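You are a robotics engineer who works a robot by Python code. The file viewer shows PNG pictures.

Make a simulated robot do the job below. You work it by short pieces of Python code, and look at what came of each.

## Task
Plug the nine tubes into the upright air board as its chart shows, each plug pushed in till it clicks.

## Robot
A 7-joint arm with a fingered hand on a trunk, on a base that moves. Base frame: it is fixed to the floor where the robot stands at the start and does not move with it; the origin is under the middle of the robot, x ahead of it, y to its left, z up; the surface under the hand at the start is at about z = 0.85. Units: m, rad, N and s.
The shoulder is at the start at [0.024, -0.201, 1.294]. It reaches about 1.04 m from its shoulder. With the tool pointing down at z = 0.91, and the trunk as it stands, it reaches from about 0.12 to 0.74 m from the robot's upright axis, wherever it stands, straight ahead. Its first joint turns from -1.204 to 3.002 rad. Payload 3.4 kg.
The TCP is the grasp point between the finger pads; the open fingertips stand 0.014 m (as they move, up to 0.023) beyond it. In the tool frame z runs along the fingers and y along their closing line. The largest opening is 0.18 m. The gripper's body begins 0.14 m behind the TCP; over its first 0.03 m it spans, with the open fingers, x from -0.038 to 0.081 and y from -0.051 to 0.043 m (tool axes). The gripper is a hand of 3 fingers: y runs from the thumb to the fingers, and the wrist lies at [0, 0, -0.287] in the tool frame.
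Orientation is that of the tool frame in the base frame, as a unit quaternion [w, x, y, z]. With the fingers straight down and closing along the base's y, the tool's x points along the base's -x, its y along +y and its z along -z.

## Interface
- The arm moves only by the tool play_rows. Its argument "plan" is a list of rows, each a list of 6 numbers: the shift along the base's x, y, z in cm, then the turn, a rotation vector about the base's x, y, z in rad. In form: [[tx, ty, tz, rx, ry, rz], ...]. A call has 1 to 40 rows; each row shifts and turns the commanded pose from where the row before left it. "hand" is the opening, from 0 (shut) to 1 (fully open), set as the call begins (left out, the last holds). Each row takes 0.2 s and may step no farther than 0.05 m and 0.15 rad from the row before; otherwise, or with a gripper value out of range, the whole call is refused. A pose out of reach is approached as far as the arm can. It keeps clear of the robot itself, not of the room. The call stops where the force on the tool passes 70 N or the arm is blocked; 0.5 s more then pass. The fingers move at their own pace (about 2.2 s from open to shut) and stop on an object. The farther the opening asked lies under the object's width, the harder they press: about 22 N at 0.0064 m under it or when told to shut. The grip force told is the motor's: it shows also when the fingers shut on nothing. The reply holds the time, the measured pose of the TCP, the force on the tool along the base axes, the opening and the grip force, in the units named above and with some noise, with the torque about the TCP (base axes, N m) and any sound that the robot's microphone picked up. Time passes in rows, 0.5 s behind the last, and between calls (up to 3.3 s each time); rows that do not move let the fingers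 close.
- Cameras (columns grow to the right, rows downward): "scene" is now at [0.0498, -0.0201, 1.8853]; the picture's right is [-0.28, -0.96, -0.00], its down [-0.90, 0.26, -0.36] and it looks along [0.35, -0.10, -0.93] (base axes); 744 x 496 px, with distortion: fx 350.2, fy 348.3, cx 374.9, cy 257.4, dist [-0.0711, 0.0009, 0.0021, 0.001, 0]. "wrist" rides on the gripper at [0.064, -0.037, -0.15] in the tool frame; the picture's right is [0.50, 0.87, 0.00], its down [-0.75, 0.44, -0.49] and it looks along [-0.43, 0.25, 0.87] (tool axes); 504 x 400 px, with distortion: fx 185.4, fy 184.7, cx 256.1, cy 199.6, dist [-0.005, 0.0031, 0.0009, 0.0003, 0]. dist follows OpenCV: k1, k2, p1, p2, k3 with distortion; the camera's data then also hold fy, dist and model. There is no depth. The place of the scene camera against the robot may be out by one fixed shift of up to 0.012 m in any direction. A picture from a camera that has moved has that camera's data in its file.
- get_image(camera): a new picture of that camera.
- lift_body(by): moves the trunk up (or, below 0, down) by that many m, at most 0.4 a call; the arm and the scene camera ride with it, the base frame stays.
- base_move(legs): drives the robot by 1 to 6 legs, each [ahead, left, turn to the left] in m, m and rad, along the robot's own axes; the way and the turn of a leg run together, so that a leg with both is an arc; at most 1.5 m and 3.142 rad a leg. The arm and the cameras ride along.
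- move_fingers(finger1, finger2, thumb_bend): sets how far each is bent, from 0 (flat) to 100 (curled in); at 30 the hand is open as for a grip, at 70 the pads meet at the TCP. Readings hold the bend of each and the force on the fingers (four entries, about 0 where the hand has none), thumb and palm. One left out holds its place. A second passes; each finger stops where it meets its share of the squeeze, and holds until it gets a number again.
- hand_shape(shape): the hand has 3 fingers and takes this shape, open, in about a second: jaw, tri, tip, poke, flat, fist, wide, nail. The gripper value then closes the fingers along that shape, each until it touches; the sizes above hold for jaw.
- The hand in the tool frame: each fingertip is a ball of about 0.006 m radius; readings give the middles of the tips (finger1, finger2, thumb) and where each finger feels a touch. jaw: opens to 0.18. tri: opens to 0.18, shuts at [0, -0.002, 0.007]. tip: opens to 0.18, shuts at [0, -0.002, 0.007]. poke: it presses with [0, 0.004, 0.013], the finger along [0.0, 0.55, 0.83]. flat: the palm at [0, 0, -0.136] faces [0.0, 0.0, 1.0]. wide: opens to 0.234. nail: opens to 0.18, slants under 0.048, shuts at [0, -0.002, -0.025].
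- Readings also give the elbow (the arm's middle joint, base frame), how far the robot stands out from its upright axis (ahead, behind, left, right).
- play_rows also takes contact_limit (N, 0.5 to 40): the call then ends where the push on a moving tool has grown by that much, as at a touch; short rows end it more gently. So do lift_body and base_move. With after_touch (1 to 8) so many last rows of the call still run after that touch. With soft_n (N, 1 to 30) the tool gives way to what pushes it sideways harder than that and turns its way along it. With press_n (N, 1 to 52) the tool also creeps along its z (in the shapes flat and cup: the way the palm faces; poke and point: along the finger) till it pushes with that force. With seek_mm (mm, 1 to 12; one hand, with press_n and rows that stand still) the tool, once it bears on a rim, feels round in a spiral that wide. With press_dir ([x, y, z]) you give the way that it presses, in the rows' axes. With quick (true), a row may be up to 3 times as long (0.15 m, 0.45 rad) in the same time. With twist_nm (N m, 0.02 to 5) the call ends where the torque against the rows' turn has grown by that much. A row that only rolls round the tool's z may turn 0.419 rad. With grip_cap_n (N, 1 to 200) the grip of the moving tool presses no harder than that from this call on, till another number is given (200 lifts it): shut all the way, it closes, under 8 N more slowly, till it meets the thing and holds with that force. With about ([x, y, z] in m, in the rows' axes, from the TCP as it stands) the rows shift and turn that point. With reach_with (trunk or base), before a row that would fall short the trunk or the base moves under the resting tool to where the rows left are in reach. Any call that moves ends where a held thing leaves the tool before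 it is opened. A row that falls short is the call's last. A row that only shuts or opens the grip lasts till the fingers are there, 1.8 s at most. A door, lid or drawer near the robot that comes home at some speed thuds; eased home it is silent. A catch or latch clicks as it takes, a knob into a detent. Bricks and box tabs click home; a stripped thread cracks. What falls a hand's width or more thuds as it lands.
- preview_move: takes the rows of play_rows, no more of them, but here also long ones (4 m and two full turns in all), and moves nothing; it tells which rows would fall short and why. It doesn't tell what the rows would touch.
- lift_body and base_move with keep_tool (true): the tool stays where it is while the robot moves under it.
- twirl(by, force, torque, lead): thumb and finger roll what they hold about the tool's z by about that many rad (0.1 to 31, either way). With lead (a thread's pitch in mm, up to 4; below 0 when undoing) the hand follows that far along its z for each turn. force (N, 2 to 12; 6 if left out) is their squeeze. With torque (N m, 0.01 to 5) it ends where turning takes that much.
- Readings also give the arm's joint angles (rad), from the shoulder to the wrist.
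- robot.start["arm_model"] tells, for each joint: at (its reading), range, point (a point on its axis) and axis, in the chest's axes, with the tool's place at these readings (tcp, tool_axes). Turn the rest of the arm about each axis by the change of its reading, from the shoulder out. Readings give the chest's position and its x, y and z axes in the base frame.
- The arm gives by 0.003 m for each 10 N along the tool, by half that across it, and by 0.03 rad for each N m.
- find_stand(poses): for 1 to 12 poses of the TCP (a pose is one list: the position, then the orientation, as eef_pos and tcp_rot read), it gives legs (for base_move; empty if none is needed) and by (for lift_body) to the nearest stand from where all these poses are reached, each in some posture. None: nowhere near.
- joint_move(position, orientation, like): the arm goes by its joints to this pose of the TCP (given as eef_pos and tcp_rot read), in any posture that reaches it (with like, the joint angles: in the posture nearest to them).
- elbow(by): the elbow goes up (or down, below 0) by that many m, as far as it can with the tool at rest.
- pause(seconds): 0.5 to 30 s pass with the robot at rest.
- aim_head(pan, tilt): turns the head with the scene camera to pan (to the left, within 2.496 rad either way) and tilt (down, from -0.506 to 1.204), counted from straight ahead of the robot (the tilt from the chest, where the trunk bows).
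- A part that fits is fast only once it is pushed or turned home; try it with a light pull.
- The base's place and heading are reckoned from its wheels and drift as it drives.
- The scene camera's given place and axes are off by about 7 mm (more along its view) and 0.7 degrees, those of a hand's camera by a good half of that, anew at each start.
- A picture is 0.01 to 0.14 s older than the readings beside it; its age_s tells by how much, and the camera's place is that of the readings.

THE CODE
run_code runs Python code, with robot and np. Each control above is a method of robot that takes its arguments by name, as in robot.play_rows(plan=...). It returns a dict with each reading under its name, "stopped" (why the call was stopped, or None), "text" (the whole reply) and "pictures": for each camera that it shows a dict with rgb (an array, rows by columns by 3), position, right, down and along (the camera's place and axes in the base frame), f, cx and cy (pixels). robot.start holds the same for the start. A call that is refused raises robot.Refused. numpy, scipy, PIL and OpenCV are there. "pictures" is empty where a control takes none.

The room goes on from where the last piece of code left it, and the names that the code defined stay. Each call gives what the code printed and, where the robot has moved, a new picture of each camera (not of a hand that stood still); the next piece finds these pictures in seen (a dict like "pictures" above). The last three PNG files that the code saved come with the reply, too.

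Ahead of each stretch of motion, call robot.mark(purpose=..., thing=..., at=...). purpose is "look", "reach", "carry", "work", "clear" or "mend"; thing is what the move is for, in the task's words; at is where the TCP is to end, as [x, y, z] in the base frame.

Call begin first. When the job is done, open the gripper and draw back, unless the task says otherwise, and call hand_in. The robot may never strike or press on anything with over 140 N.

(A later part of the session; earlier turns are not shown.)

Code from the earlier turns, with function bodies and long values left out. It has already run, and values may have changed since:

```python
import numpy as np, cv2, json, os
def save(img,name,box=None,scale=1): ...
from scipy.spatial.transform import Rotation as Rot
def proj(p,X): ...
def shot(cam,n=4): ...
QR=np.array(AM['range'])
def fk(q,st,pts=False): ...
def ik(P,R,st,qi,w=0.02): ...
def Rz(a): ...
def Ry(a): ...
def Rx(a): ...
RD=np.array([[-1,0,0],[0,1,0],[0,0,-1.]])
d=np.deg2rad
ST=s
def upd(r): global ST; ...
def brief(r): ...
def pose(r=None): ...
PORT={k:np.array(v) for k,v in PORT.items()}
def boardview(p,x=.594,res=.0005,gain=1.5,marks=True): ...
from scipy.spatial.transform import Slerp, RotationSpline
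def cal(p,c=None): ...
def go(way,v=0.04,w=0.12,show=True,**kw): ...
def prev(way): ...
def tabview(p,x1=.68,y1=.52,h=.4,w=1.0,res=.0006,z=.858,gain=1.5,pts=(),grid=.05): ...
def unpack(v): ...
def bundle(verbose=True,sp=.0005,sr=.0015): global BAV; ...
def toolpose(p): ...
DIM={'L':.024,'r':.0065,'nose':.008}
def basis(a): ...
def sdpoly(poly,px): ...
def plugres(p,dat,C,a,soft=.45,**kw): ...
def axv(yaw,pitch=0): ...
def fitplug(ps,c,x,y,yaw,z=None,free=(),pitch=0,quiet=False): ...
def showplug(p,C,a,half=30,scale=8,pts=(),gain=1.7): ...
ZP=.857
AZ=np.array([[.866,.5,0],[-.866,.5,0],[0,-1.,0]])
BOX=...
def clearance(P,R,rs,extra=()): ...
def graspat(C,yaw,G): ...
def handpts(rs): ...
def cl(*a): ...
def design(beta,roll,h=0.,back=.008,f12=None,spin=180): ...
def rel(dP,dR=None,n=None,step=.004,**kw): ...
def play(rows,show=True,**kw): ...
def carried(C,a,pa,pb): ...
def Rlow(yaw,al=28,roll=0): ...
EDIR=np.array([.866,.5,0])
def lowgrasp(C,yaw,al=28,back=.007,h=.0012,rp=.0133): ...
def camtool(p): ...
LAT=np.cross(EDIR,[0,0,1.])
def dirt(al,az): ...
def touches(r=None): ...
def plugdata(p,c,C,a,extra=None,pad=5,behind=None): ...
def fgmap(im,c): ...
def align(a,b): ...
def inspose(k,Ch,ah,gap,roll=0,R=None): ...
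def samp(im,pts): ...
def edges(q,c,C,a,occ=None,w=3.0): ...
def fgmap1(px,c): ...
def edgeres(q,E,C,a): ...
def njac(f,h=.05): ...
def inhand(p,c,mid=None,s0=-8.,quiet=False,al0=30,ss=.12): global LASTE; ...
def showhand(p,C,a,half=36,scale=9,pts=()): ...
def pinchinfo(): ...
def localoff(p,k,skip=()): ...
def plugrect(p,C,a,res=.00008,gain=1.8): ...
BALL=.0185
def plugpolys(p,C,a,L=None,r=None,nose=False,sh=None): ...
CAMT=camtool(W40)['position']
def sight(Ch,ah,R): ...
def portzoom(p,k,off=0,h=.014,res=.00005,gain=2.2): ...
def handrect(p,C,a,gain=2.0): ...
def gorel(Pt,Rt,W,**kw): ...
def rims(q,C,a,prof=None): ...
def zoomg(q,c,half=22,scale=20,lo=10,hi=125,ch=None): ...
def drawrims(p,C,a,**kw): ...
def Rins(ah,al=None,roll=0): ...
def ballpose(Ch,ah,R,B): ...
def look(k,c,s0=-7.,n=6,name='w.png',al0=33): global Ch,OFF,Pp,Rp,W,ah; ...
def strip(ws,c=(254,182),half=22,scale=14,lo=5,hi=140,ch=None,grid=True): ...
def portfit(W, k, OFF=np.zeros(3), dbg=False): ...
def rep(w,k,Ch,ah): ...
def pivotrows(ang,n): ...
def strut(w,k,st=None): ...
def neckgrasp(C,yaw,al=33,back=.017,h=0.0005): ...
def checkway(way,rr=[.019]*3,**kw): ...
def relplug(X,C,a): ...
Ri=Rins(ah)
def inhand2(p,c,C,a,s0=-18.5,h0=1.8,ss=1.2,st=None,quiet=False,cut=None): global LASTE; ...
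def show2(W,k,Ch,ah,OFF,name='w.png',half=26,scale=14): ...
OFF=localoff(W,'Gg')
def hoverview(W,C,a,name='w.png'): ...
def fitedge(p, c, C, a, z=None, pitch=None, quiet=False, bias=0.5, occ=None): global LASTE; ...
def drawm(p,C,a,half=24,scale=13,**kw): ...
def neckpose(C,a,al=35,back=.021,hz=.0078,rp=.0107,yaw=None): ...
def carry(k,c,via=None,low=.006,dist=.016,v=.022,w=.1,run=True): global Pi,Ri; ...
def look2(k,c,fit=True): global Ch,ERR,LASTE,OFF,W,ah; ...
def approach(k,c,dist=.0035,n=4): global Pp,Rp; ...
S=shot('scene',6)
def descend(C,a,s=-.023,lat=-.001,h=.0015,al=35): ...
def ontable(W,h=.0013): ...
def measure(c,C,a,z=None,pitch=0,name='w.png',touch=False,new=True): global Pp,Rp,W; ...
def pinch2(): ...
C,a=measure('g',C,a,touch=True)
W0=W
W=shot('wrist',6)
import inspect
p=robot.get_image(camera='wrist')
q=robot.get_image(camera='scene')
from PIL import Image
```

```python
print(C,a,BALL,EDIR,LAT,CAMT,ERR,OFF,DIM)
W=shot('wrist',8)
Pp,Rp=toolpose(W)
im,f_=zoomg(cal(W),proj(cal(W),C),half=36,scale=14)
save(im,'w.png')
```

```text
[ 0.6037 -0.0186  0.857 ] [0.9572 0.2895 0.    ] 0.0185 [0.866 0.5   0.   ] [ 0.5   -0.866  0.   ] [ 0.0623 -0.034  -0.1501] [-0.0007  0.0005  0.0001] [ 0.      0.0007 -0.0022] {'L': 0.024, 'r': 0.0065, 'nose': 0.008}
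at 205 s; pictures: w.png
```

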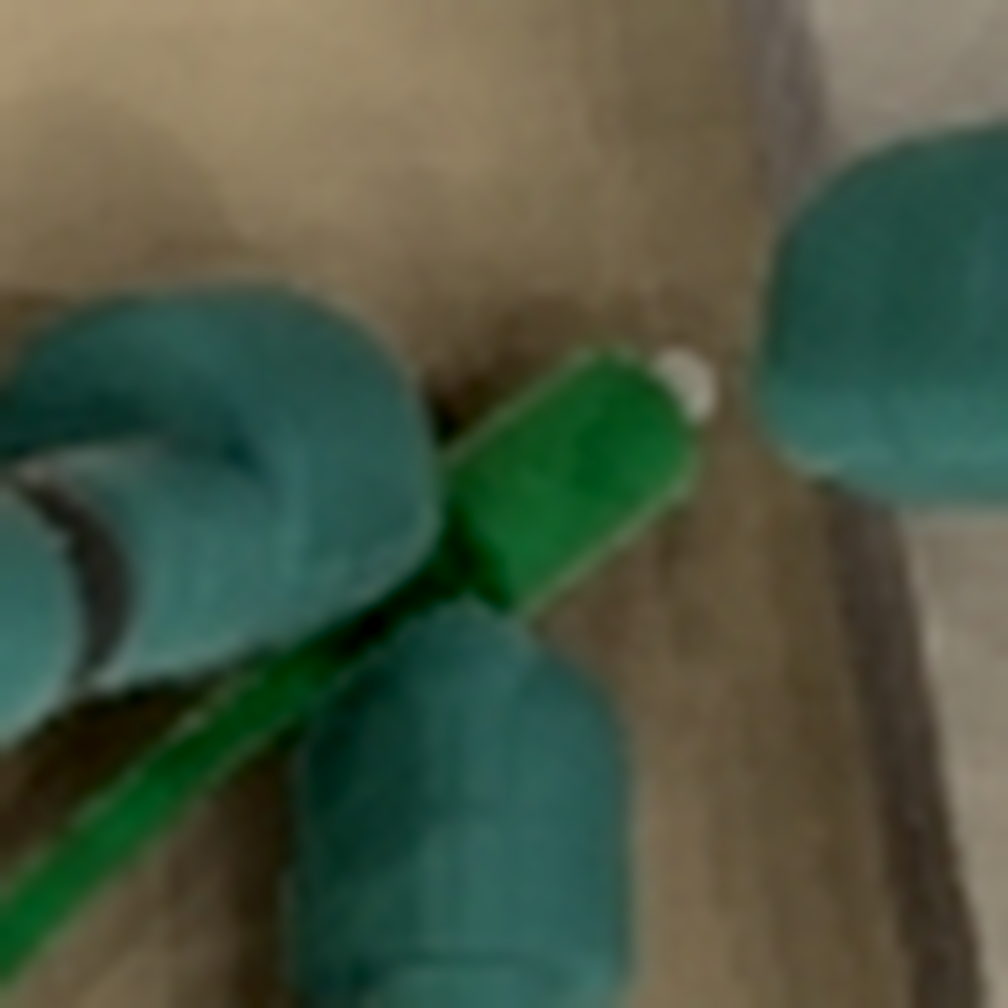

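```python
Ch=Rp.T@(C-Pp);ah=Rp.T@a
print(Ch*1e3,ah)
Ch,ah=inhand2(W,'g',Ch,ah,s0=-18.5,h0=1.5)
show2(W,'3g',Ch,ah,OFF)
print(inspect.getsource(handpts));print(BOX)
carry('3g','g',run=False)
print(Rot.from_matrix(Ri@Rp.T).as_rotvec(degrees=True))
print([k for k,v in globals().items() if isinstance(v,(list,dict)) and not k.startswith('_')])
```

```text
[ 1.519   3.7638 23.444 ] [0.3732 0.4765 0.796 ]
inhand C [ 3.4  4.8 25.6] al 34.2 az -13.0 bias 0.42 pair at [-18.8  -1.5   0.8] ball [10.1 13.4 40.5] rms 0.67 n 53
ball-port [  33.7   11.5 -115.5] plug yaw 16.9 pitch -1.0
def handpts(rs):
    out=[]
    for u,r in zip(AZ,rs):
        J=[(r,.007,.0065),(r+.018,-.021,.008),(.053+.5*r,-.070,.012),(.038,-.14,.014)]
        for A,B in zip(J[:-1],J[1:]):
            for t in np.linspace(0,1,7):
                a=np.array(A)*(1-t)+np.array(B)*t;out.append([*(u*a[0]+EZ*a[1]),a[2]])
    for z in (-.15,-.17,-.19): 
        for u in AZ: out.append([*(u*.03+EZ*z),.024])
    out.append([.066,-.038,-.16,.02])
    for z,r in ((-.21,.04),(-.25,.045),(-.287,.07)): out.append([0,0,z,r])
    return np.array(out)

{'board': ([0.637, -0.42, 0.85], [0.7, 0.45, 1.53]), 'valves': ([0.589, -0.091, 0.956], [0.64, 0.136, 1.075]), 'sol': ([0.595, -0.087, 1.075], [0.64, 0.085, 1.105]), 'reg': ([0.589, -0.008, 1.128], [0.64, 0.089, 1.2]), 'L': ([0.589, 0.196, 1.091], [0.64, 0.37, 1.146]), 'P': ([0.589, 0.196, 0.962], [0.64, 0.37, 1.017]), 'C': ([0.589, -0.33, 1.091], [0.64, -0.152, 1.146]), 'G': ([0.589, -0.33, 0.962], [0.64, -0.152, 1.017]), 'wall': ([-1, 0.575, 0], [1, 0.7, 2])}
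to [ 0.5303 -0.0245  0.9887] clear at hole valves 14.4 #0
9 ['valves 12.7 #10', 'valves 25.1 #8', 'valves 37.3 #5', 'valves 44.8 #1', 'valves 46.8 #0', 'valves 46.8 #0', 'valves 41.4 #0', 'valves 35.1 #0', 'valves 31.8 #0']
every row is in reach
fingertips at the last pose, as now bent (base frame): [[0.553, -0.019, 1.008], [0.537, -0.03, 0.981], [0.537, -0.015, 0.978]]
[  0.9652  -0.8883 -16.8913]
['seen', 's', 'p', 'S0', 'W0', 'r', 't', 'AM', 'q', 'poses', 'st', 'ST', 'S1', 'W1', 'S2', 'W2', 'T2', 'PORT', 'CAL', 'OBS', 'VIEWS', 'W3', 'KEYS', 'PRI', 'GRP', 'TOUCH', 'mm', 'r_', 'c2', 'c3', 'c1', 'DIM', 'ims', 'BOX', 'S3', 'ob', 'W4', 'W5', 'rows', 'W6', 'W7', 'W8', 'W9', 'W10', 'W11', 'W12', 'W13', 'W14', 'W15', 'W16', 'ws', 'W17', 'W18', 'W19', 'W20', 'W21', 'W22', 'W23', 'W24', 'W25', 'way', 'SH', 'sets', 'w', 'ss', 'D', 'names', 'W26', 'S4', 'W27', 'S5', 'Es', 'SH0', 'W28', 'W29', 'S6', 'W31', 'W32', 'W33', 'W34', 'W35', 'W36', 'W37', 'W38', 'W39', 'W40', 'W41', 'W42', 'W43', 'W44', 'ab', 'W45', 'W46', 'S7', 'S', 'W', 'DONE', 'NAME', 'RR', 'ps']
at 205 s; pictures: scene, wrist, w.png
```

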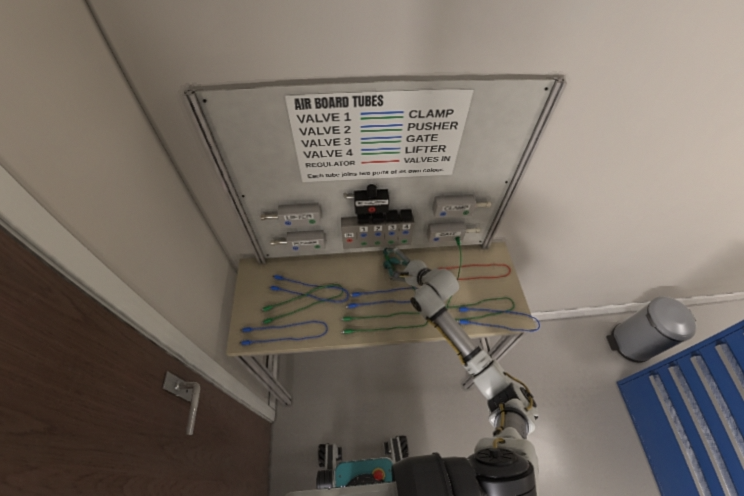

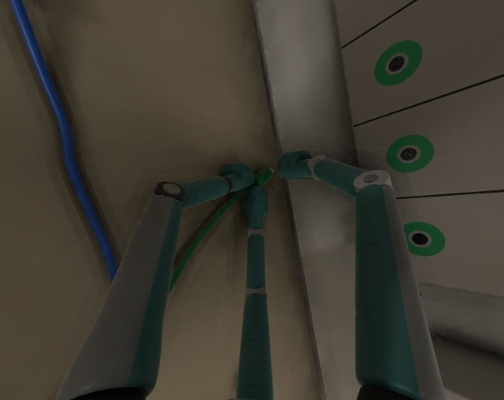

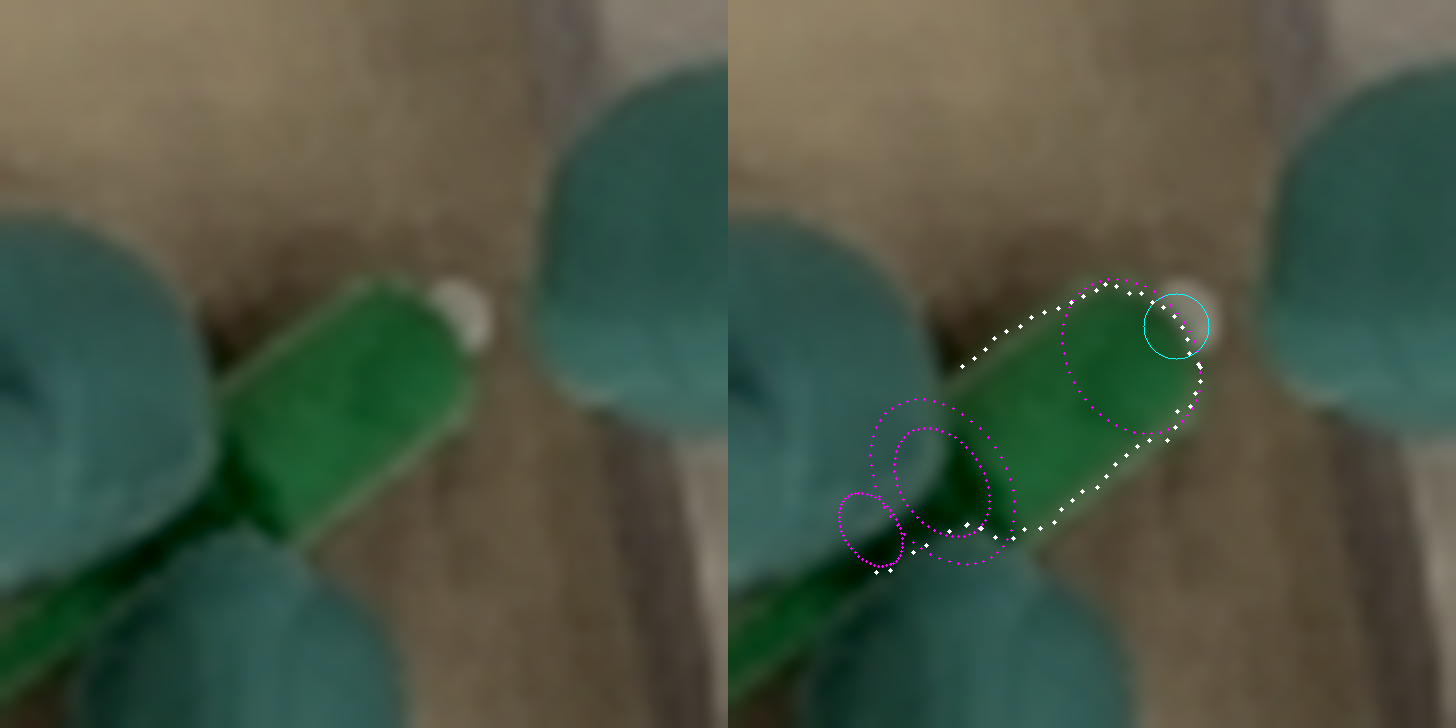

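```python
carry('3g','g');pinch2()
```

```text
to [ 0.5303 -0.0245  0.9887] clear at hole valves 14.4 #0
9 ['valves 12.7 #10', 'valves 25.1 #8', 'valves 37.3 #5', 'valves 44.8 #1', 'valves 46.8 #0', 'valves 46.8 #0', 'valves 41.4 #0', 'valves 35.1 #0', 'valves 31.8 #0']
every row is in reach
fingertips at the last pose, as now bent (base frame): [[0.553, -0.019, 1.008], [0.537, -0.03, 0.981], [0.537, -0.015, 0.978]]
{'t': 207.7, 'stopped': None, 'eef_pos': [0.5309, -0.024, 0.9897], 'ft_force': [0.8, -1.7, -0.5], 'moment': [0.0, 0.01, 0.05], 'finger_gap': 0.0195, 'grip_force': 1.1, 'bend': [60.0, 70.0, 70.0], 'finger forces': [0.0, 1.6, 0.0, 0.0, 1.7, 0.1], 'fingertips': [[0.0251, 0.0134, 0.0063], [-0.0058, 0.0042, 0.0067], [0.0002, -0.0092, 0.0119]], 'joint angles': [0.356, 0.421, -0.504, 2.059, 0.169, -1.213, 1.52]}
  >> touch: [-, [-0.0066, 0.0001, 0.0121], [-0.0028, -0.0048, 0.0132]]
  >> joints allow a turn about the tool's z of: [2.269, -6.109]
  err mm [0.6 0.5 1. ] deg [ 0.08 -0.18 -0.08]
  pinch: centres 15.6 touches 6.3 offset e -1.6 z 3.3 F [0.0, 1.6, 0.0, 0.0, 1.7, 0.1]
inhand C [ 5.8  5.4 24.3] al 37.1 az -11.3 bias 0.60 pair at [-18.9  -1.2  -0.2] ball [13.4 14.  38.8] rms 0.57 n 48
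    Gb [ 0.   0.7 -0. ]    Ir [ 0.   0.1 -1.1]    1b [ 0.   0.4 -0.8]    1g [ 0.   0.2 -1.3]    2b [ 0.   0.7 -0.7]    2g [ 0.   0.6 -0.9]    4b [ 0.   1.1 -0.6]    4g [ 0.   0.9 -0.5]
portfit n 20 r 9.35 rms 0.20
off [ 0.   0.7 -0.8] [ 0.   0.9 -1. ]
ball-port [-15.4   5.2   8.1] plug yaw 1.7 pitch 3.0
  pinch F 1.6 1.7 centres 15.6 touches 6.3 along 1.9 perp -3.2 e f2 -2.9 thumb -4.4 t [-6.6  0.1 12.1] [-2.8 -4.8 13.2]
at 208 s; pictures: scene, wrist, w.png
```

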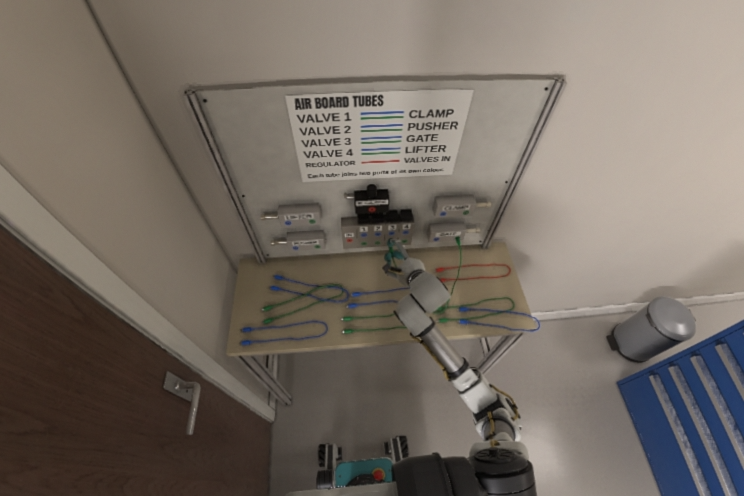

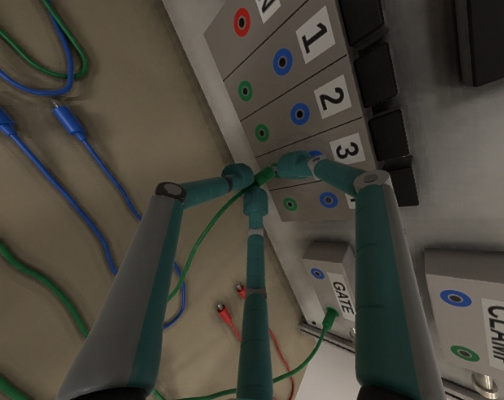

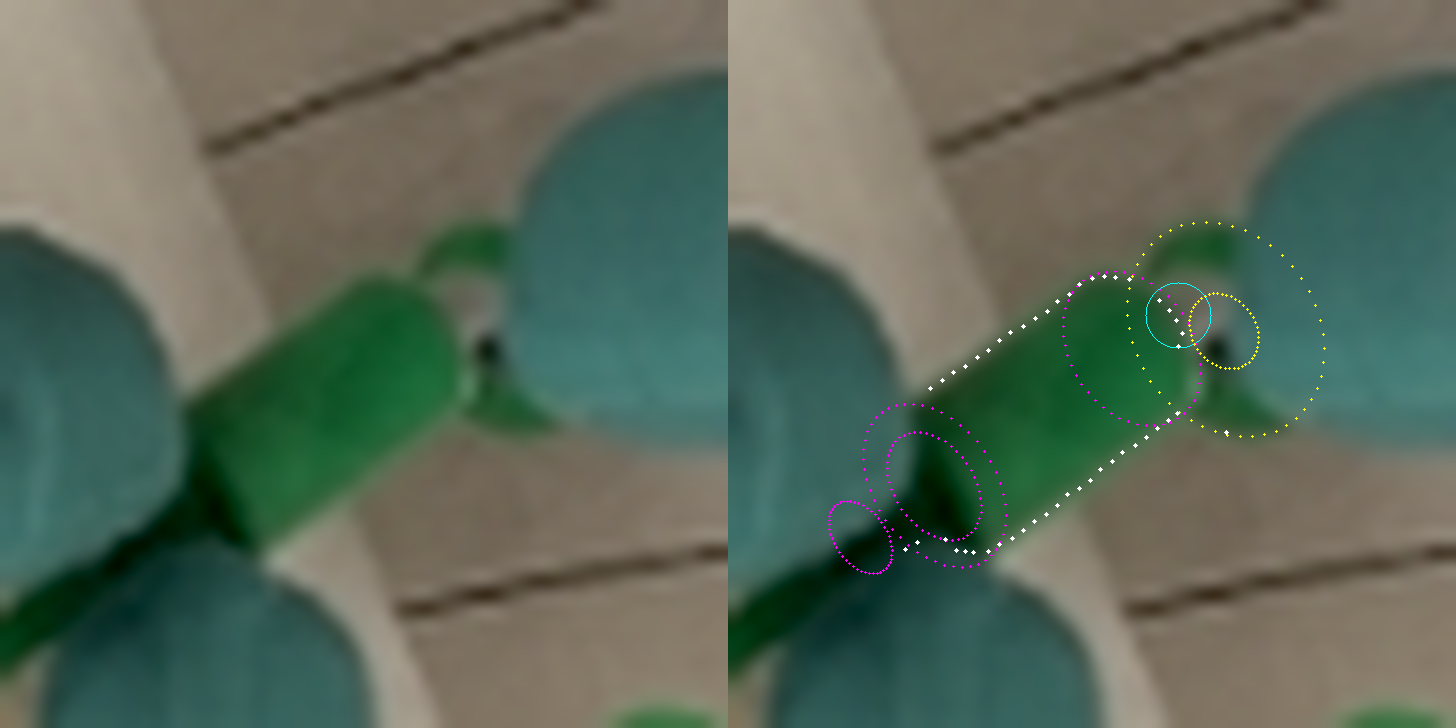

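```python
P,R=pose();Cw=P+R@Ch
print(Cw)
Pt=P+np.array([.525,-.012,ZP+.0035])-Cw
robot.mark(purpose='mend',thing='green tube plug: set down for a firmer grip',at=Pt.round(3).tolist())
go([(Pt+[0,0,.012],R),(Pt,R)],v=.028);pinch2()
r=upd(robot.move_fingers(finger2=65,thumb_bend=65));brief(r)
```

```text
[ 0.5551 -0.0202  0.9825]
{'t': 209.4, 'stopped': None, 'eef_pos': [0.5018, -0.017, 0.8685], 'ft_force': [-1.1, -0.5, 0.7], 'moment': [-0.01, 0.03, -0.02], 'finger_gap': 0.0195, 'grip_force': 1.2, 'bend': [60.0, 70.0, 70.0], 'finger forces': [0.0, 1.9, 0.0, 0.0, 1.8, 0.0], 'fingertips': [[0.0251, 0.0134, 0.0063], [-0.006, 0.0027, 0.0072], [0.0002, -0.0092, 0.0119]], 'joint angles': [0.143, 0.382, -0.52, 1.925, 0.002, -0.923, 1.534]}
  >> touch: [-, [-0.0077, 0.0003, 0.0125], [-0.0031, -0.005, 0.0133]]
  >> joints allow a turn about the tool's z of: [1.571, -6.283]
  err mm [ 1.  -1.2  0.8] deg [0. 0. 0.]
  pinch F 1.9 1.8 centres 14.2 touches 7.1 along 1.8 perp -3.3 e f2 -3.8 thumb -4.4 t [-7.7  0.3 12.5] [-3.1 -5.  13.3]
{'t': 210.7, 'stopped': None, 'eef_pos': [0.5013, -0.0174, 0.8706], 'ft_force': [0.4, -1.5, 5.2], 'moment': [0.02, -0.02, -0.04], 'finger_gap': 0.0255, 'grip_force': 2.9, 'bend': [60.0, 66.0, 69.0], 'finger forces': [0.0, 0.0, 0.1, 0.0, 5.3, 0.0], 'fingertips': [[0.0251, 0.0134, 0.0063], [-0.0126, 0.0076, 0.0073], [0.0005, -0.0162, 0.0106]], 'joint angles': [0.145, 0.382, -0.518, 1.927, 0.002, -0.922, 1.536]}
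  >> mean force: [0.21, -0.79, 2.52]
  >> touch: [-, -, [-0.0039, -0.0185, 0.0183]]
at 211 s; pictures: scene, wrist
```

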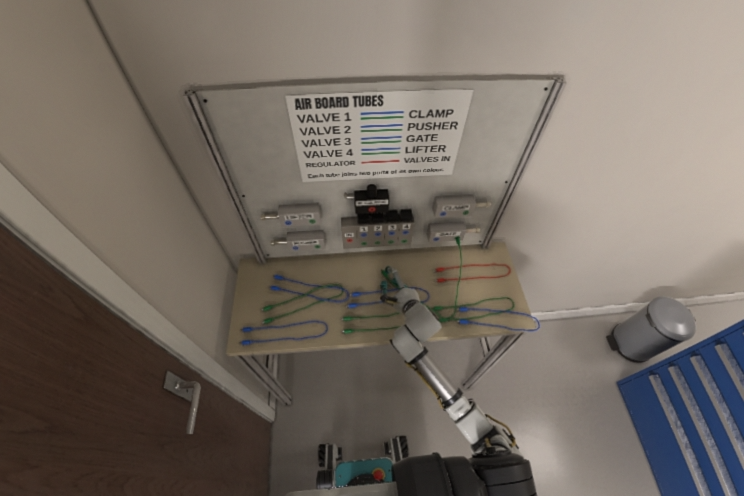

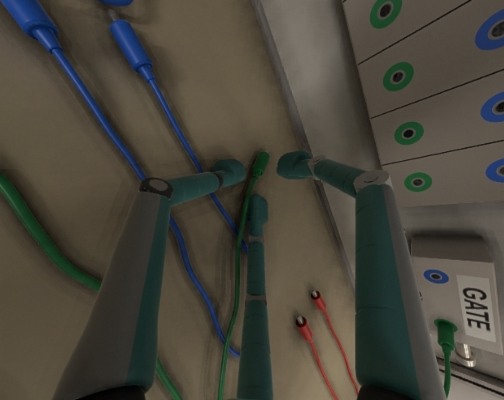

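```python
C,a=measure('g',np.array([.527,.0,ZP]),axv(50),touch=False)
print(C,a)
print(AZ,RD)
```

```text
edgefit [540.42  -1.45  28.89   0.1 ] z 857.0 pitch 0 rms 0.37 n 57
tips rel. plug [[-19.6, -0.2, 34.7], [-41.4, -8.0, 4.3], [-31.6, 17.4, 2.3]] pic-eef [1.8 0.9 0.8]
[ 0.5404 -0.0015  0.857 ] [0.8756 0.4831 0.    ]
[[ 0.866  0.5    0.   ]
 [-0.866  0.5    0.   ]
 [ 0.    -1.     0.   ]] [[-1.  0.  0.]
 [ 0.  1.  0.]
 [ 0.  0. -1.]]
at 211 s; pictures: w.png
```

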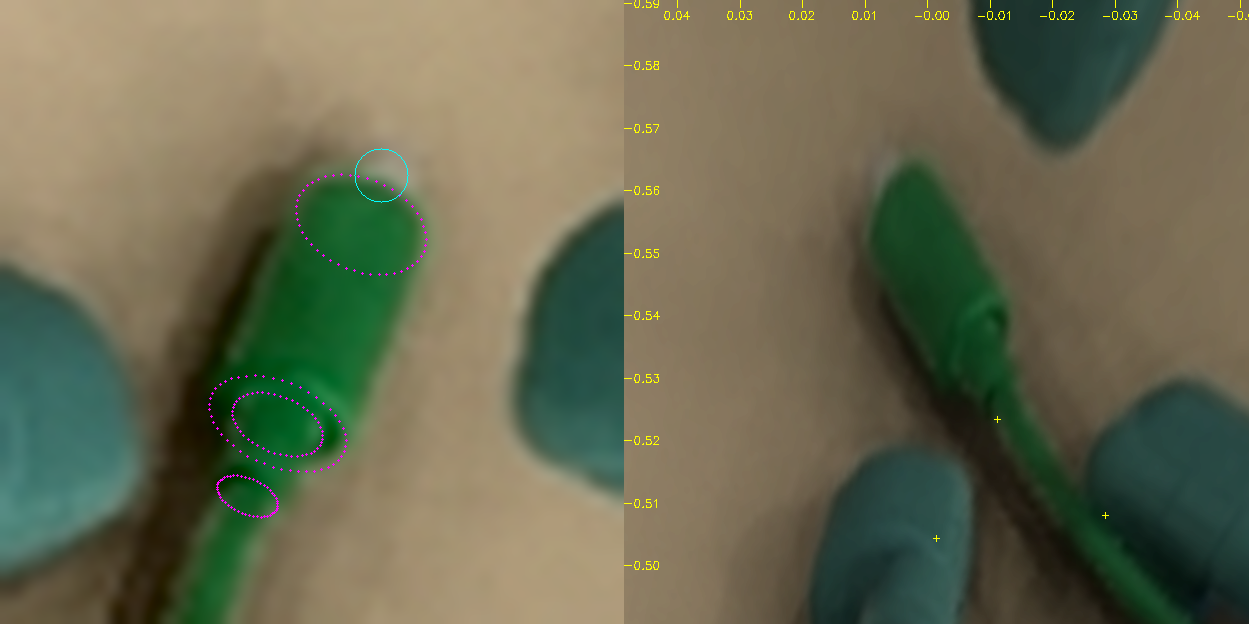

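```python
def R3(yaw,th=8,roll=3,psi=192): return Rz(d(yaw))@Rx(d(roll))@Ry(-d(th))@Rz(d(psi-180))@RD
def tipsof(rs): return np.array([u*r+[0,0,.007] for u,r in zip(AZ,rs)])
rs3=[.0068,.0075,.0182]
for th in (8,18,22,25,28,32):
    R=R3(0,th,3);f=tipsof(rs3)@R.T
    P=np.array([-.0178,.0081,0])-f[0]; P[2]=-(f[1,2]+f[2,2])/2+.002
    H=handpts(rs3);X=P+H[:,:3]@R.T;s=X[:,0]+H[:,3];i=s.argmax()
    print(th,((f+P)*1e3).round(1).tolist(),'clear %.1f at'%((.01225-s[i])*1e3),i,(X[i]*1e3).round())
print(QR.round(2))
q=np.array(ST['joint angles'])
qi=q.copy();qi[6]-=2.8
for k in PORT:
    qq,e=ik(PORT[k]-[.025,0,0],R3(0,27,3),ST,qi);print(k,qq.round(2),round(e,3))
for X,yw in (((.53,0),29),((.379,.125),91),((.335,.125),91),((.555,.36),75),((.39,.385),105),((.323,.445),90),((.541,-.207),91),((.336,-.25),90)):
    qq,e=ik(np.r_[X,.865],R3(yw,8,3),ST,qi);print(X,qq.round(2),round(e,3))
```

```text
8 [[-17.8, 8.1, 0.9], [-5.9, 10.9, 2.7], [-7.6, -11.9, 1.3]] clear -19.4 at 34 [20. 40. 86.]
18 [[-17.8, 8.1, -1.0], [-6.3, 10.8, 2.9], [-8.1, -11.9, 1.1]] clear -4.4 at 34 [ 5. 39. 89.]
22 [[-17.8, 8.1, -1.7], [-6.6, 10.8, 2.9], [-8.3, -12.0, 1.1]] clear 1.8 at 34 [-2. 39. 90.]
25 [[-17.8, 8.1, -2.3], [-6.9, 10.7, 3.0], [-8.5, -12.0, 1.0]] clear 6.5 at 34 [-6. 39. 90.]
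28 [[-17.8, 8.1, -2.8], [-7.2, 10.7, 3.0], [-8.7, -12.0, 1.0]] clear 11.3 at 34 [-11.  39.  90.]
32 [[-17.8, 8.1, -3.5], [-7.6, 10.7, 3.1], [-9.1, -12.1, 0.9]] clear 13.3 at 21 [-8. 11.  3.]
[[-1.15  2.97]
 [-0.4   2.57]
 [-2.57  2.57]
 [ 0.03  2.51]
 [-2.86  2.86]
 [-2.01  2.01]
 [-3.    3.  ]]
Lb [ 1.14 -0.38 -0.67  1.09  0.19 -1.79 -0.96] 0.001
Lg [ 1.06 -0.29 -0.58  1.28  0.13 -1.88 -1.07] 0.0
Pb [ 0.92 -0.38 -0.68  1.05  0.04 -1.6  -0.99] 0.0
Pg [ 0.85 -0.26 -0.64  1.26  0.06 -1.68 -1.07] 0.0
Cb [ 0.94  0.42 -0.32  1.66  0.6  -1.93 -1.39] 0.0
Cg [ 0.94  0.53 -0.28  1.59  0.68 -1.88 -1.48] 0.0
Gb [ 0.72  0.45 -0.36  1.64  0.54 -1.69 -1.39] 0.0
Gg [ 0.72  0.55 -0.31  1.58  0.63 -1.64 -1.48] 0.0
Rr [ 1.11  0.17 -0.63  1.62  0.57 -1.99 -1.03] 0.0
Ir [ 0.82 -0.07 -0.56  1.5   0.16 -1.79 -1.16] 0.0
1b [ 0.84  0.01 -0.52  1.57  0.23 -1.85 -1.19] 0.0
1g [ 0.77  0.02 -0.54  1.55  0.2  -1.76 -1.19] 0.0
2b [ 0.83  0.09 -0.49  1.62  0.29 -1.86 -1.22] 0.0
2g [ 0.76  0.1  -0.51  1.6   0.26 -1.77 -1.22] 0.0
3b [ 0.82  0.17 -0.46  1.66  0.35 -1.85 -1.25] 0.0
3g [ 0.74  0.18 -0.48  1.64  0.32 -1.76 -1.26] 0.0
4b [ 0.81  0.25 -0.42  1.68  0.41 -1.84 -1.29] 0.0
4g [ 0.73  0.26 -0.44  1.66  0.39 -1.75 -1.29] 0.0
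(0.53, 0) [ 0.82  0.18 -0.57  1.3   0.6  -1.78 -1.74] 0.0
(0.379, 0.125) [ 0.74  0.23 -0.85  1.72  0.87 -1.92 -2.33] 0.0
(0.335, 0.125) [ 0.68  0.28 -0.88  1.88  0.88 -1.94 -2.23] 0.0
(0.555, 0.36) [ 1.36 -0.38 -1.61  0.45  1.53 -1.21 -2.25] 0.438
(0.39, 0.385) [ 0.98 -0.38 -1.    0.93  0.76 -1.7  -2.54] 0.001
(0.323, 0.445) [ 0.97 -0.38 -1.21  1.1   0.87 -1.65 -2.04] 0.001
(0.541, -0.207) [ 1.33  0.63 -1.47  1.02  1.55 -1.41 -2.98] 0.086
(0.336, -0.25) [ 0.45  0.91 -0.42  1.86  1.17 -1.8  -2.81] 0.0
at 211 s; pictures: none, as the robot has not moved
```

```python
def s3pose(C,a,f=None,th=8,roll=3,gap=.002,sT=-.0185,hT=.0011,psi=192):
    f=tipsof(rs3) if f is None else f
    yaw=np.rad2deg(np.arctan2(a[1],a[0]));R=R3(yaw,th,roll,psi);l=np.array([-a[1],a[0],0]);l/=np.linalg.norm(l)
    T=C+sT*a+(.0081+gap)*l;T[2]=ZP+hT
    return T-R@f[0],R
Pt,Rt=s3pose(C,a,hT=.016)
P,R=pose();sl=Slerp([0,1],Rot.from_matrix([R,Rt]))
print(Rot.from_matrix(R.T@Rt).as_rotvec(degrees=True))
way=[(P+[-.002,0,.02],sl(.03).as_matrix()),((P+Pt)/2+[-.005,0,.03],sl(.5).as_matrix()),(Pt,Rt)]
checkway(way,[.027,.015,.018],v=.03,w=.14)
```

```text
[  61.7577   40.8403 -159.5561]
24 ['valves 77.4 #5', 'valves 75.7 #3', 'valves 76.1 #2', 'valves 76.8 #2', 'valves 77.9 #1', 'valves 79.3 #1', 'valves 80.4 #30', 'valves 71.7 #32', 'valves 62.8 #33', 'valves 54.2 #34', 'valves 46.4 #34', 'valves 39.6 #34', 'valves 33.9 #34', 'valves 29.3 #34', 'valves 25.8 #34', 'valves 23.5 #34', 'valves 22.5 #34', 'valves 22.7 #34', 'valves 24.0 #34', 'valves 26.5 #34', 'valves 30.0 #34', 'valves 25.3 #55', 'valves 20.7 #55', 'valves 18.9 #55']
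every row is in reach
fingertips at the last pose, as now bent (base frame): [[0.498, -0.005, 0.866], [0.531, 0.015, 0.872], [0.539, -0.012, 0.864]]
at 211 s; pictures: scene, wrist
```

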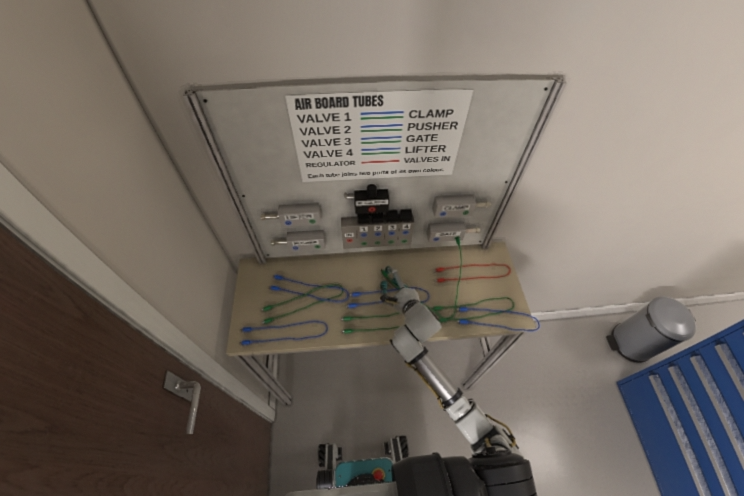

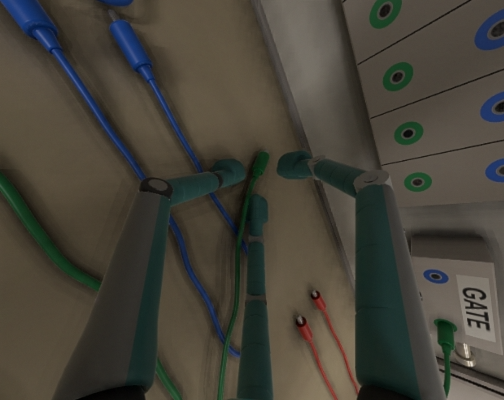

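```python
Pt,Rt=s3pose(C,a,hT=.021)
way=[(P+[-.002,0,.022],sl(.03).as_matrix()),((P+Pt)/2+[-.008,0,.03],sl(.5).as_matrix()),(Pt,Rt)]
robot.mark(purpose='reach',thing='green tube plug',at=Pt.round(3).tolist())
go(way,v=.03,w=.14)
r=upd(robot.move_fingers(finger1=70,finger2=69.6,thumb_bend=61.5));brief(r)
C,a=measure('g',C,a)
```

```text
{'t': 216.4, 'stopped': None, 'eef_pos': [0.5255, -0.0005, 0.8828], 'ft_force': [-0.2, 0.3, 0.0], 'moment': [0.0, 0.02, 0.0], 'finger_gap': 0.0255, 'grip_force': 0.1, 'bend': [60.0, 65.0, 65.0], 'finger forces': [0.0, 0.0, 0.1, 0.0, 0.0, 0.1], 'fingertips': [[0.0251, 0.0134, 0.0063], [-0.0152, 0.0091, 0.0069], [-0.0002, -0.0178, 0.0065]], 'joint angles': [1.239, 0.541, -1.389, 1.473, 1.264, -1.384, -1.377]}
  >> joints allow a turn about the tool's z of: [5.236, -1.571]
  err mm [ 0.2  0.6 -2.9] deg [ 0.28 -0.51  0.43]
{'t': 217.8, 'stopped': None, 'eef_pos': [0.5258, -0.0001, 0.8824], 'ft_force': [-0.4, 0.5, 0.5], 'moment': [0.01, 0.02, 0.0], 'finger_gap': 0.0187, 'grip_force': 0.1, 'bend': [68.0, 69.0, 61.0], 'finger forces': [0.0, 0.1, 0.0, 0.0, 0.0, 0.1], 'fingertips': [[0.0101, 0.0057, 0.0078], [-0.0075, 0.004, 0.0065], [0.0002, -0.0261, 0.0069]], 'joint angles': [1.237, 0.539, -1.389, 1.471, 1.264, -1.382, -1.377]}
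  >> mean force: [-0.27, -0.16, 0.06]
edgefit [540.14  -4.3   29.23  -0.02] z 857.0 pitch 0 rms 0.27 n 64
tips rel. plug [[-19.5, 14.4, 15.8], [-2.4, 16.2, 19.8], [-3.5, -14.8, 17.6]] pic-eef [ 0.8  0.1 -0.4]
at 218 s; pictures: scene, wrist, w.png
```

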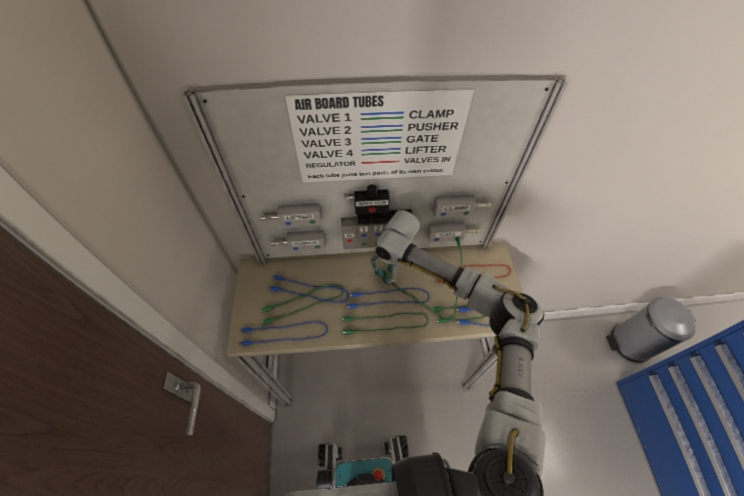

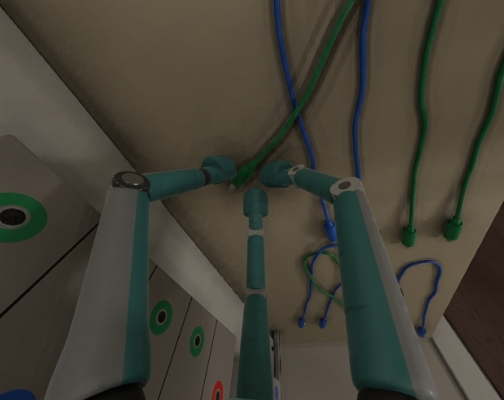

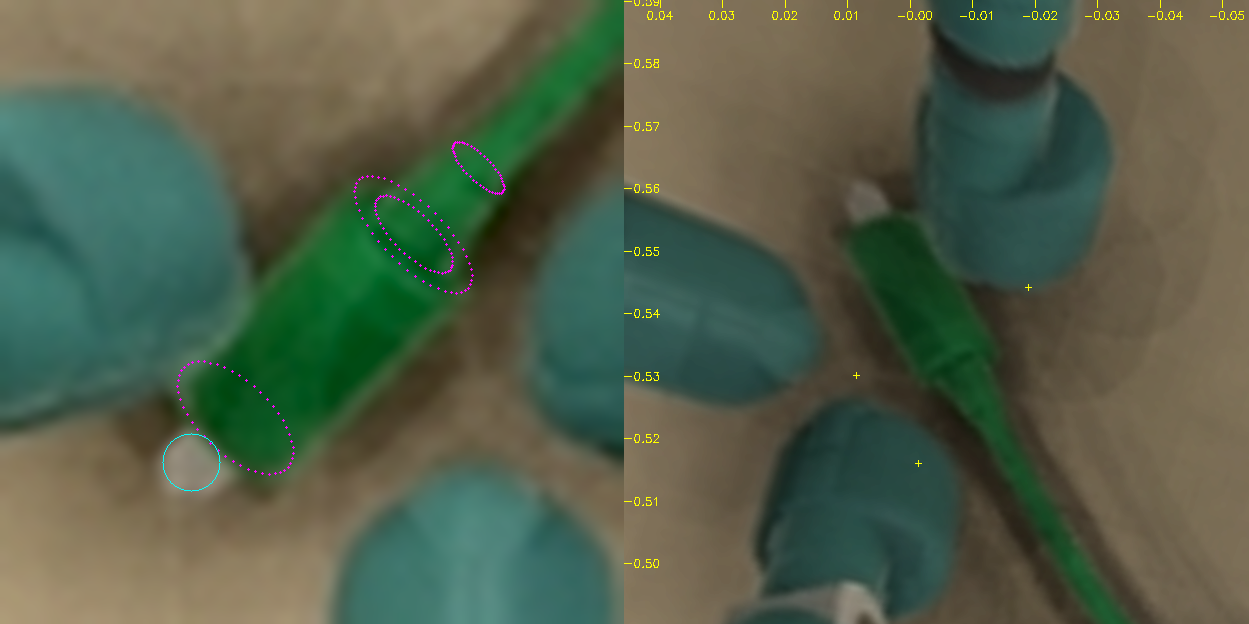

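```python
Pt,Rt=s3pose(C,a,hT=.003,gap=.002)
dP=Pt-Pp;dR=Rot.from_matrix(Rt@Rp.T).as_rotvec();print(dP*1e3,np.rad2deg(dR))
rows=rel(dP*[1,1,.4],dR,n=2)+rel(dP*[0,0,.6],n=3)
play(rows)
C,a=measure('g',C,a)
```

```text
[ -1.5324  -4.0728 -14.258 ] [-0.2401  0.4311 -0.0046]
{'t': 219.3, 'stopped': None, 'eef_pos': [0.5246, -0.0041, 0.8672], 'ft_force': [-0.6, -0.2, 0.0], 'moment': [0.01, -0.03, 0.03], 'finger_gap': 0.0149, 'grip_force': 0.2, 'bend': [70.0, 69.0, 61.0], 'finger forces': [0.0, 0.1, 0.0, 0.0, 0.0, 0.0], 'fingertips': [[0.0053, 0.0025, 0.0067], [-0.0075, 0.004, 0.0065], [0.0002, -0.0261, 0.0069]], 'joint angles': [1.222, 0.536, -1.396, 1.452, 1.257, -1.372, -1.389]}
  >> joints allow a turn about the tool's z of: [5.411, -1.571]
edgefit [539.87  -4.68  30.31  -0.12] z 857.0 pitch 0 rms 0.24 n 52
tips rel. plug [[-18.4, 9.7, 2.6], [-6.3, 13.5, 4.7], [-8.0, -17.4, 2.5]] pic-eef [-0.5 -0.7 -0.2]
at 219 s; pictures: scene, wrist, w.png
```

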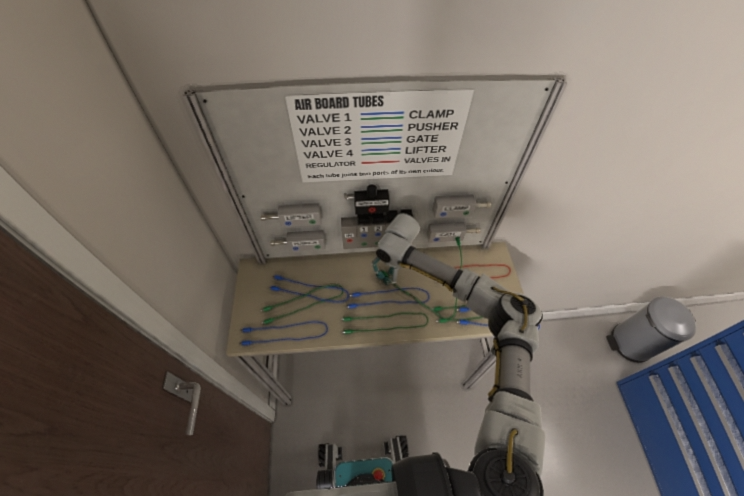

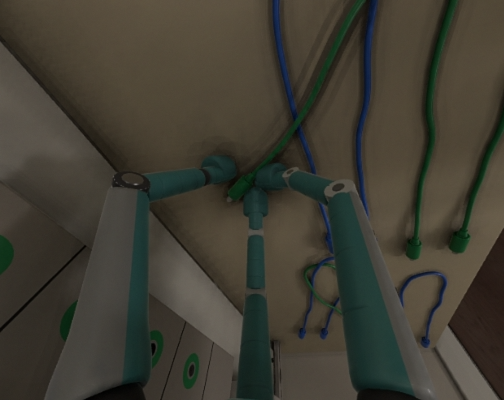

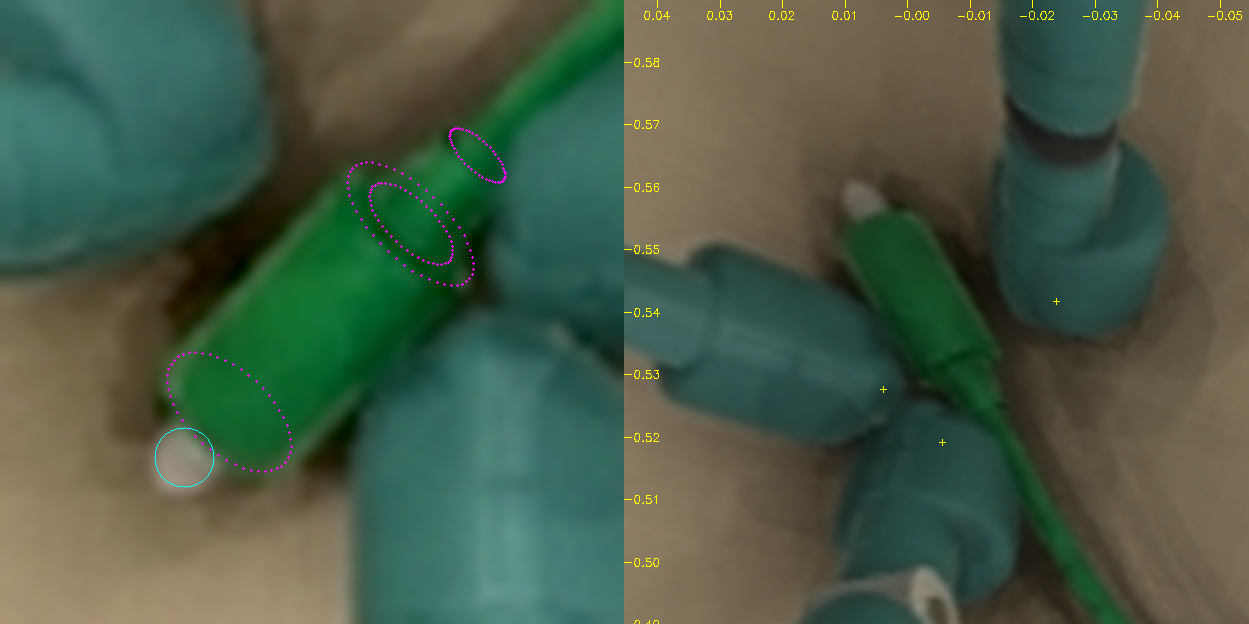

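```python
l=np.array([-a[1],a[0],0])
rows=rel(-.0016*l+[0,0,-.0012],n=2)+rel([0,0,-.002],n=5)
play(rows,contact_limit=1.2,grip_cap_n=8)
```

```text
{'t': 221.0, 'stopped': "stopped in row 6: the force on the tool changed by as much as was asked; the commanded pose now lies on the row's line, as far along as the tool got", 'eef_pos': [0.5246, -0.0049, 0.8652], 'ft_force': [-1.3, 0.2, 1.1], 'moment': [-0.02, -0.01, 0.0], 'finger_gap': 0.0155, 'grip_force': 0.8, 'bend': [70.0, 69.0, 61.0], 'finger forces': [0.3, 0.1, 0.1, 0.0, 0.6, 0.1], 'fingertips': [[0.0053, 0.0025, 0.0067], [-0.0075, 0.004, 0.0065], [-0.0004, -0.0272, 0.0073]], 'joint angles': [1.22, 0.534, -1.396, 1.445, 1.257, -1.37, -1.395]}
  >> touch: [[0.0071, 0.0002, 0.0137], -, [0.0039, -0.0286, 0.0143]]
  >> joints allow a turn about the tool's z of: [5.411, -1.571]
  >> stopped in row 6: the force on the tool changed by as much as was asked; the commanded pose now lies on the row's line, as far along as the tool got
at 221 s; pictures: scene, wrist
```

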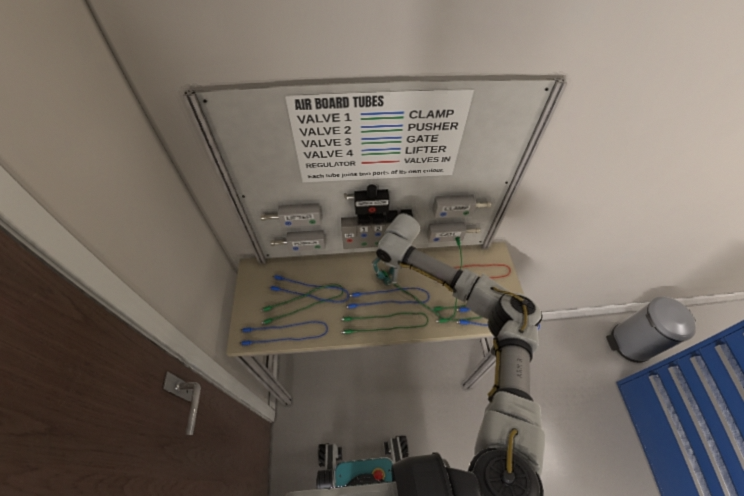

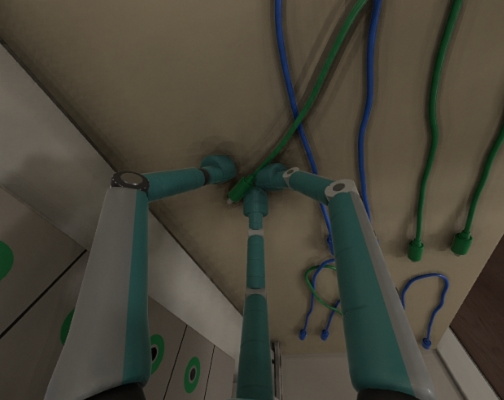

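```python
r=upd(robot.move_fingers(thumb_bend=67.5));brief(r)
C,a=measure('g',C,a)
```

```text
{'t': 221.9, 'stopped': None, 'eef_pos': [0.5254, -0.0068, 0.8676], 'ft_force': [0.9, -1.2, 3.0], 'moment': [-0.07, -0.05, 0.0], 'finger_gap': 0.0123, 'grip_force': 1.2, 'bend': [70.0, 69.0, 64.0], 'finger forces': [0.0, 0.1, 0.0, 0.0, 2.9, 0.0], 'fingertips': [[0.0053, 0.0025, 0.0067], [-0.0075, 0.004, 0.0065], [0.0, -0.0233, 0.0096]], 'joint angles': [1.22, 0.536, -1.396, 1.449, 1.253, -1.372, -1.391]}
  >> mean force: [0.67, -0.63, 2.43]
  >> touch: [-, -, [0.004, -0.0248, 0.0156]]
edgefit [540.88  -5.11  31.65   0.06] z 857.0 pitch 0 rms 0.23 n 44
tips rel. plug [[-18.8, 9.1, 2.1], [-6.5, 12.6, 4.2], [-8.9, -15.3, -0.5]] pic-eef [-0.3  0.4 -1.1]
at 222 s; pictures: scene, wrist, w.png
```

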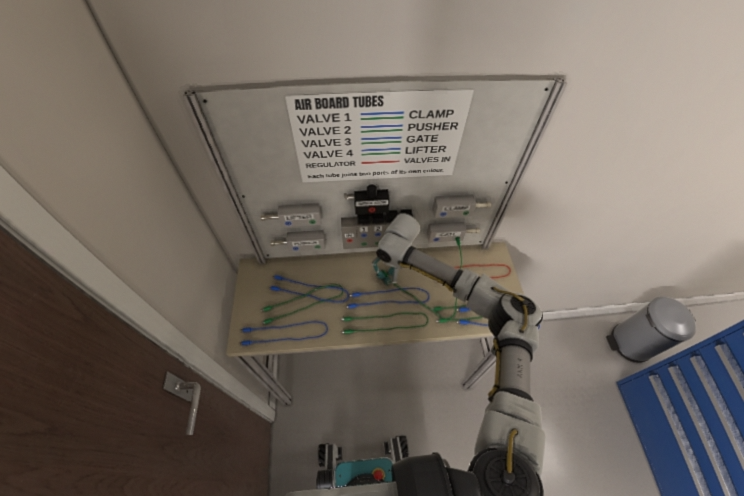

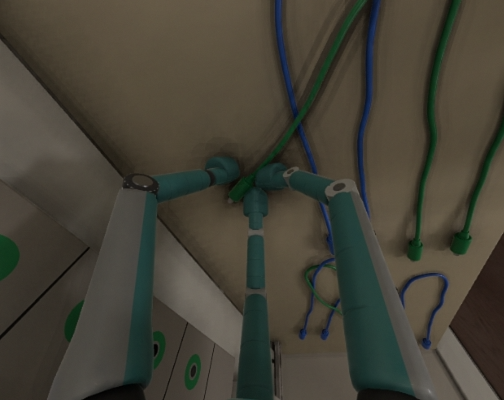

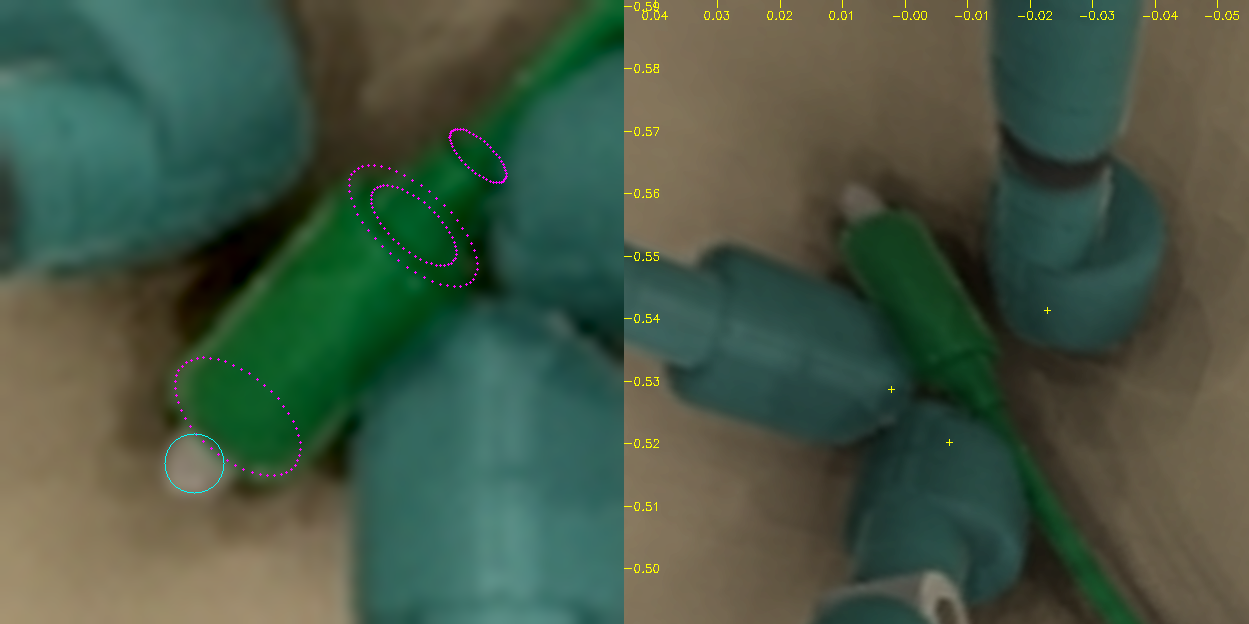

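```python
P,R=pose();f=np.array(ST['fingertips'])
play(rel([0,0,.0003],-a*d(4),n=4),about=(R@f[0]).tolist())
C,a=measure('g',C,a)
```

```text
{'t': 223.2, 'stopped': None, 'eef_pos': [0.5232, -0.0058, 0.8665], 'ft_force': [0.1, 0.8, 1.2], 'moment': [-0.01, 0.01, 0.05], 'finger_gap': 0.0109, 'grip_force': 0.1, 'bend': [70.0, 69.0, 66.0], 'finger forces': [0.0, 0.1, 0.0, 0.1, 0.0, 0.1], 'fingertips': [[0.0053, 0.003, 0.0073], [-0.0075, 0.004, 0.0065], [0.0011, -0.0223, 0.0109]], 'joint angles': [1.223, 0.532, -1.424, 1.489, 1.189, -1.382, -1.337]}
  >> joints allow a turn about the tool's z of: [5.236, -1.571]
edgefit [541.44  -4.6   31.08  -0.14] z 857.0 pitch 0 rms 0.38 n 38
tips rel. plug [[-18.9, 9.5, 1.4], [-6.7, 12.8, 3.8], [-9.8, -14.7, -0.6]] pic-eef [ 2.1  0.4 -0.1]
at 223 s; pictures: scene, wrist, w.png
```

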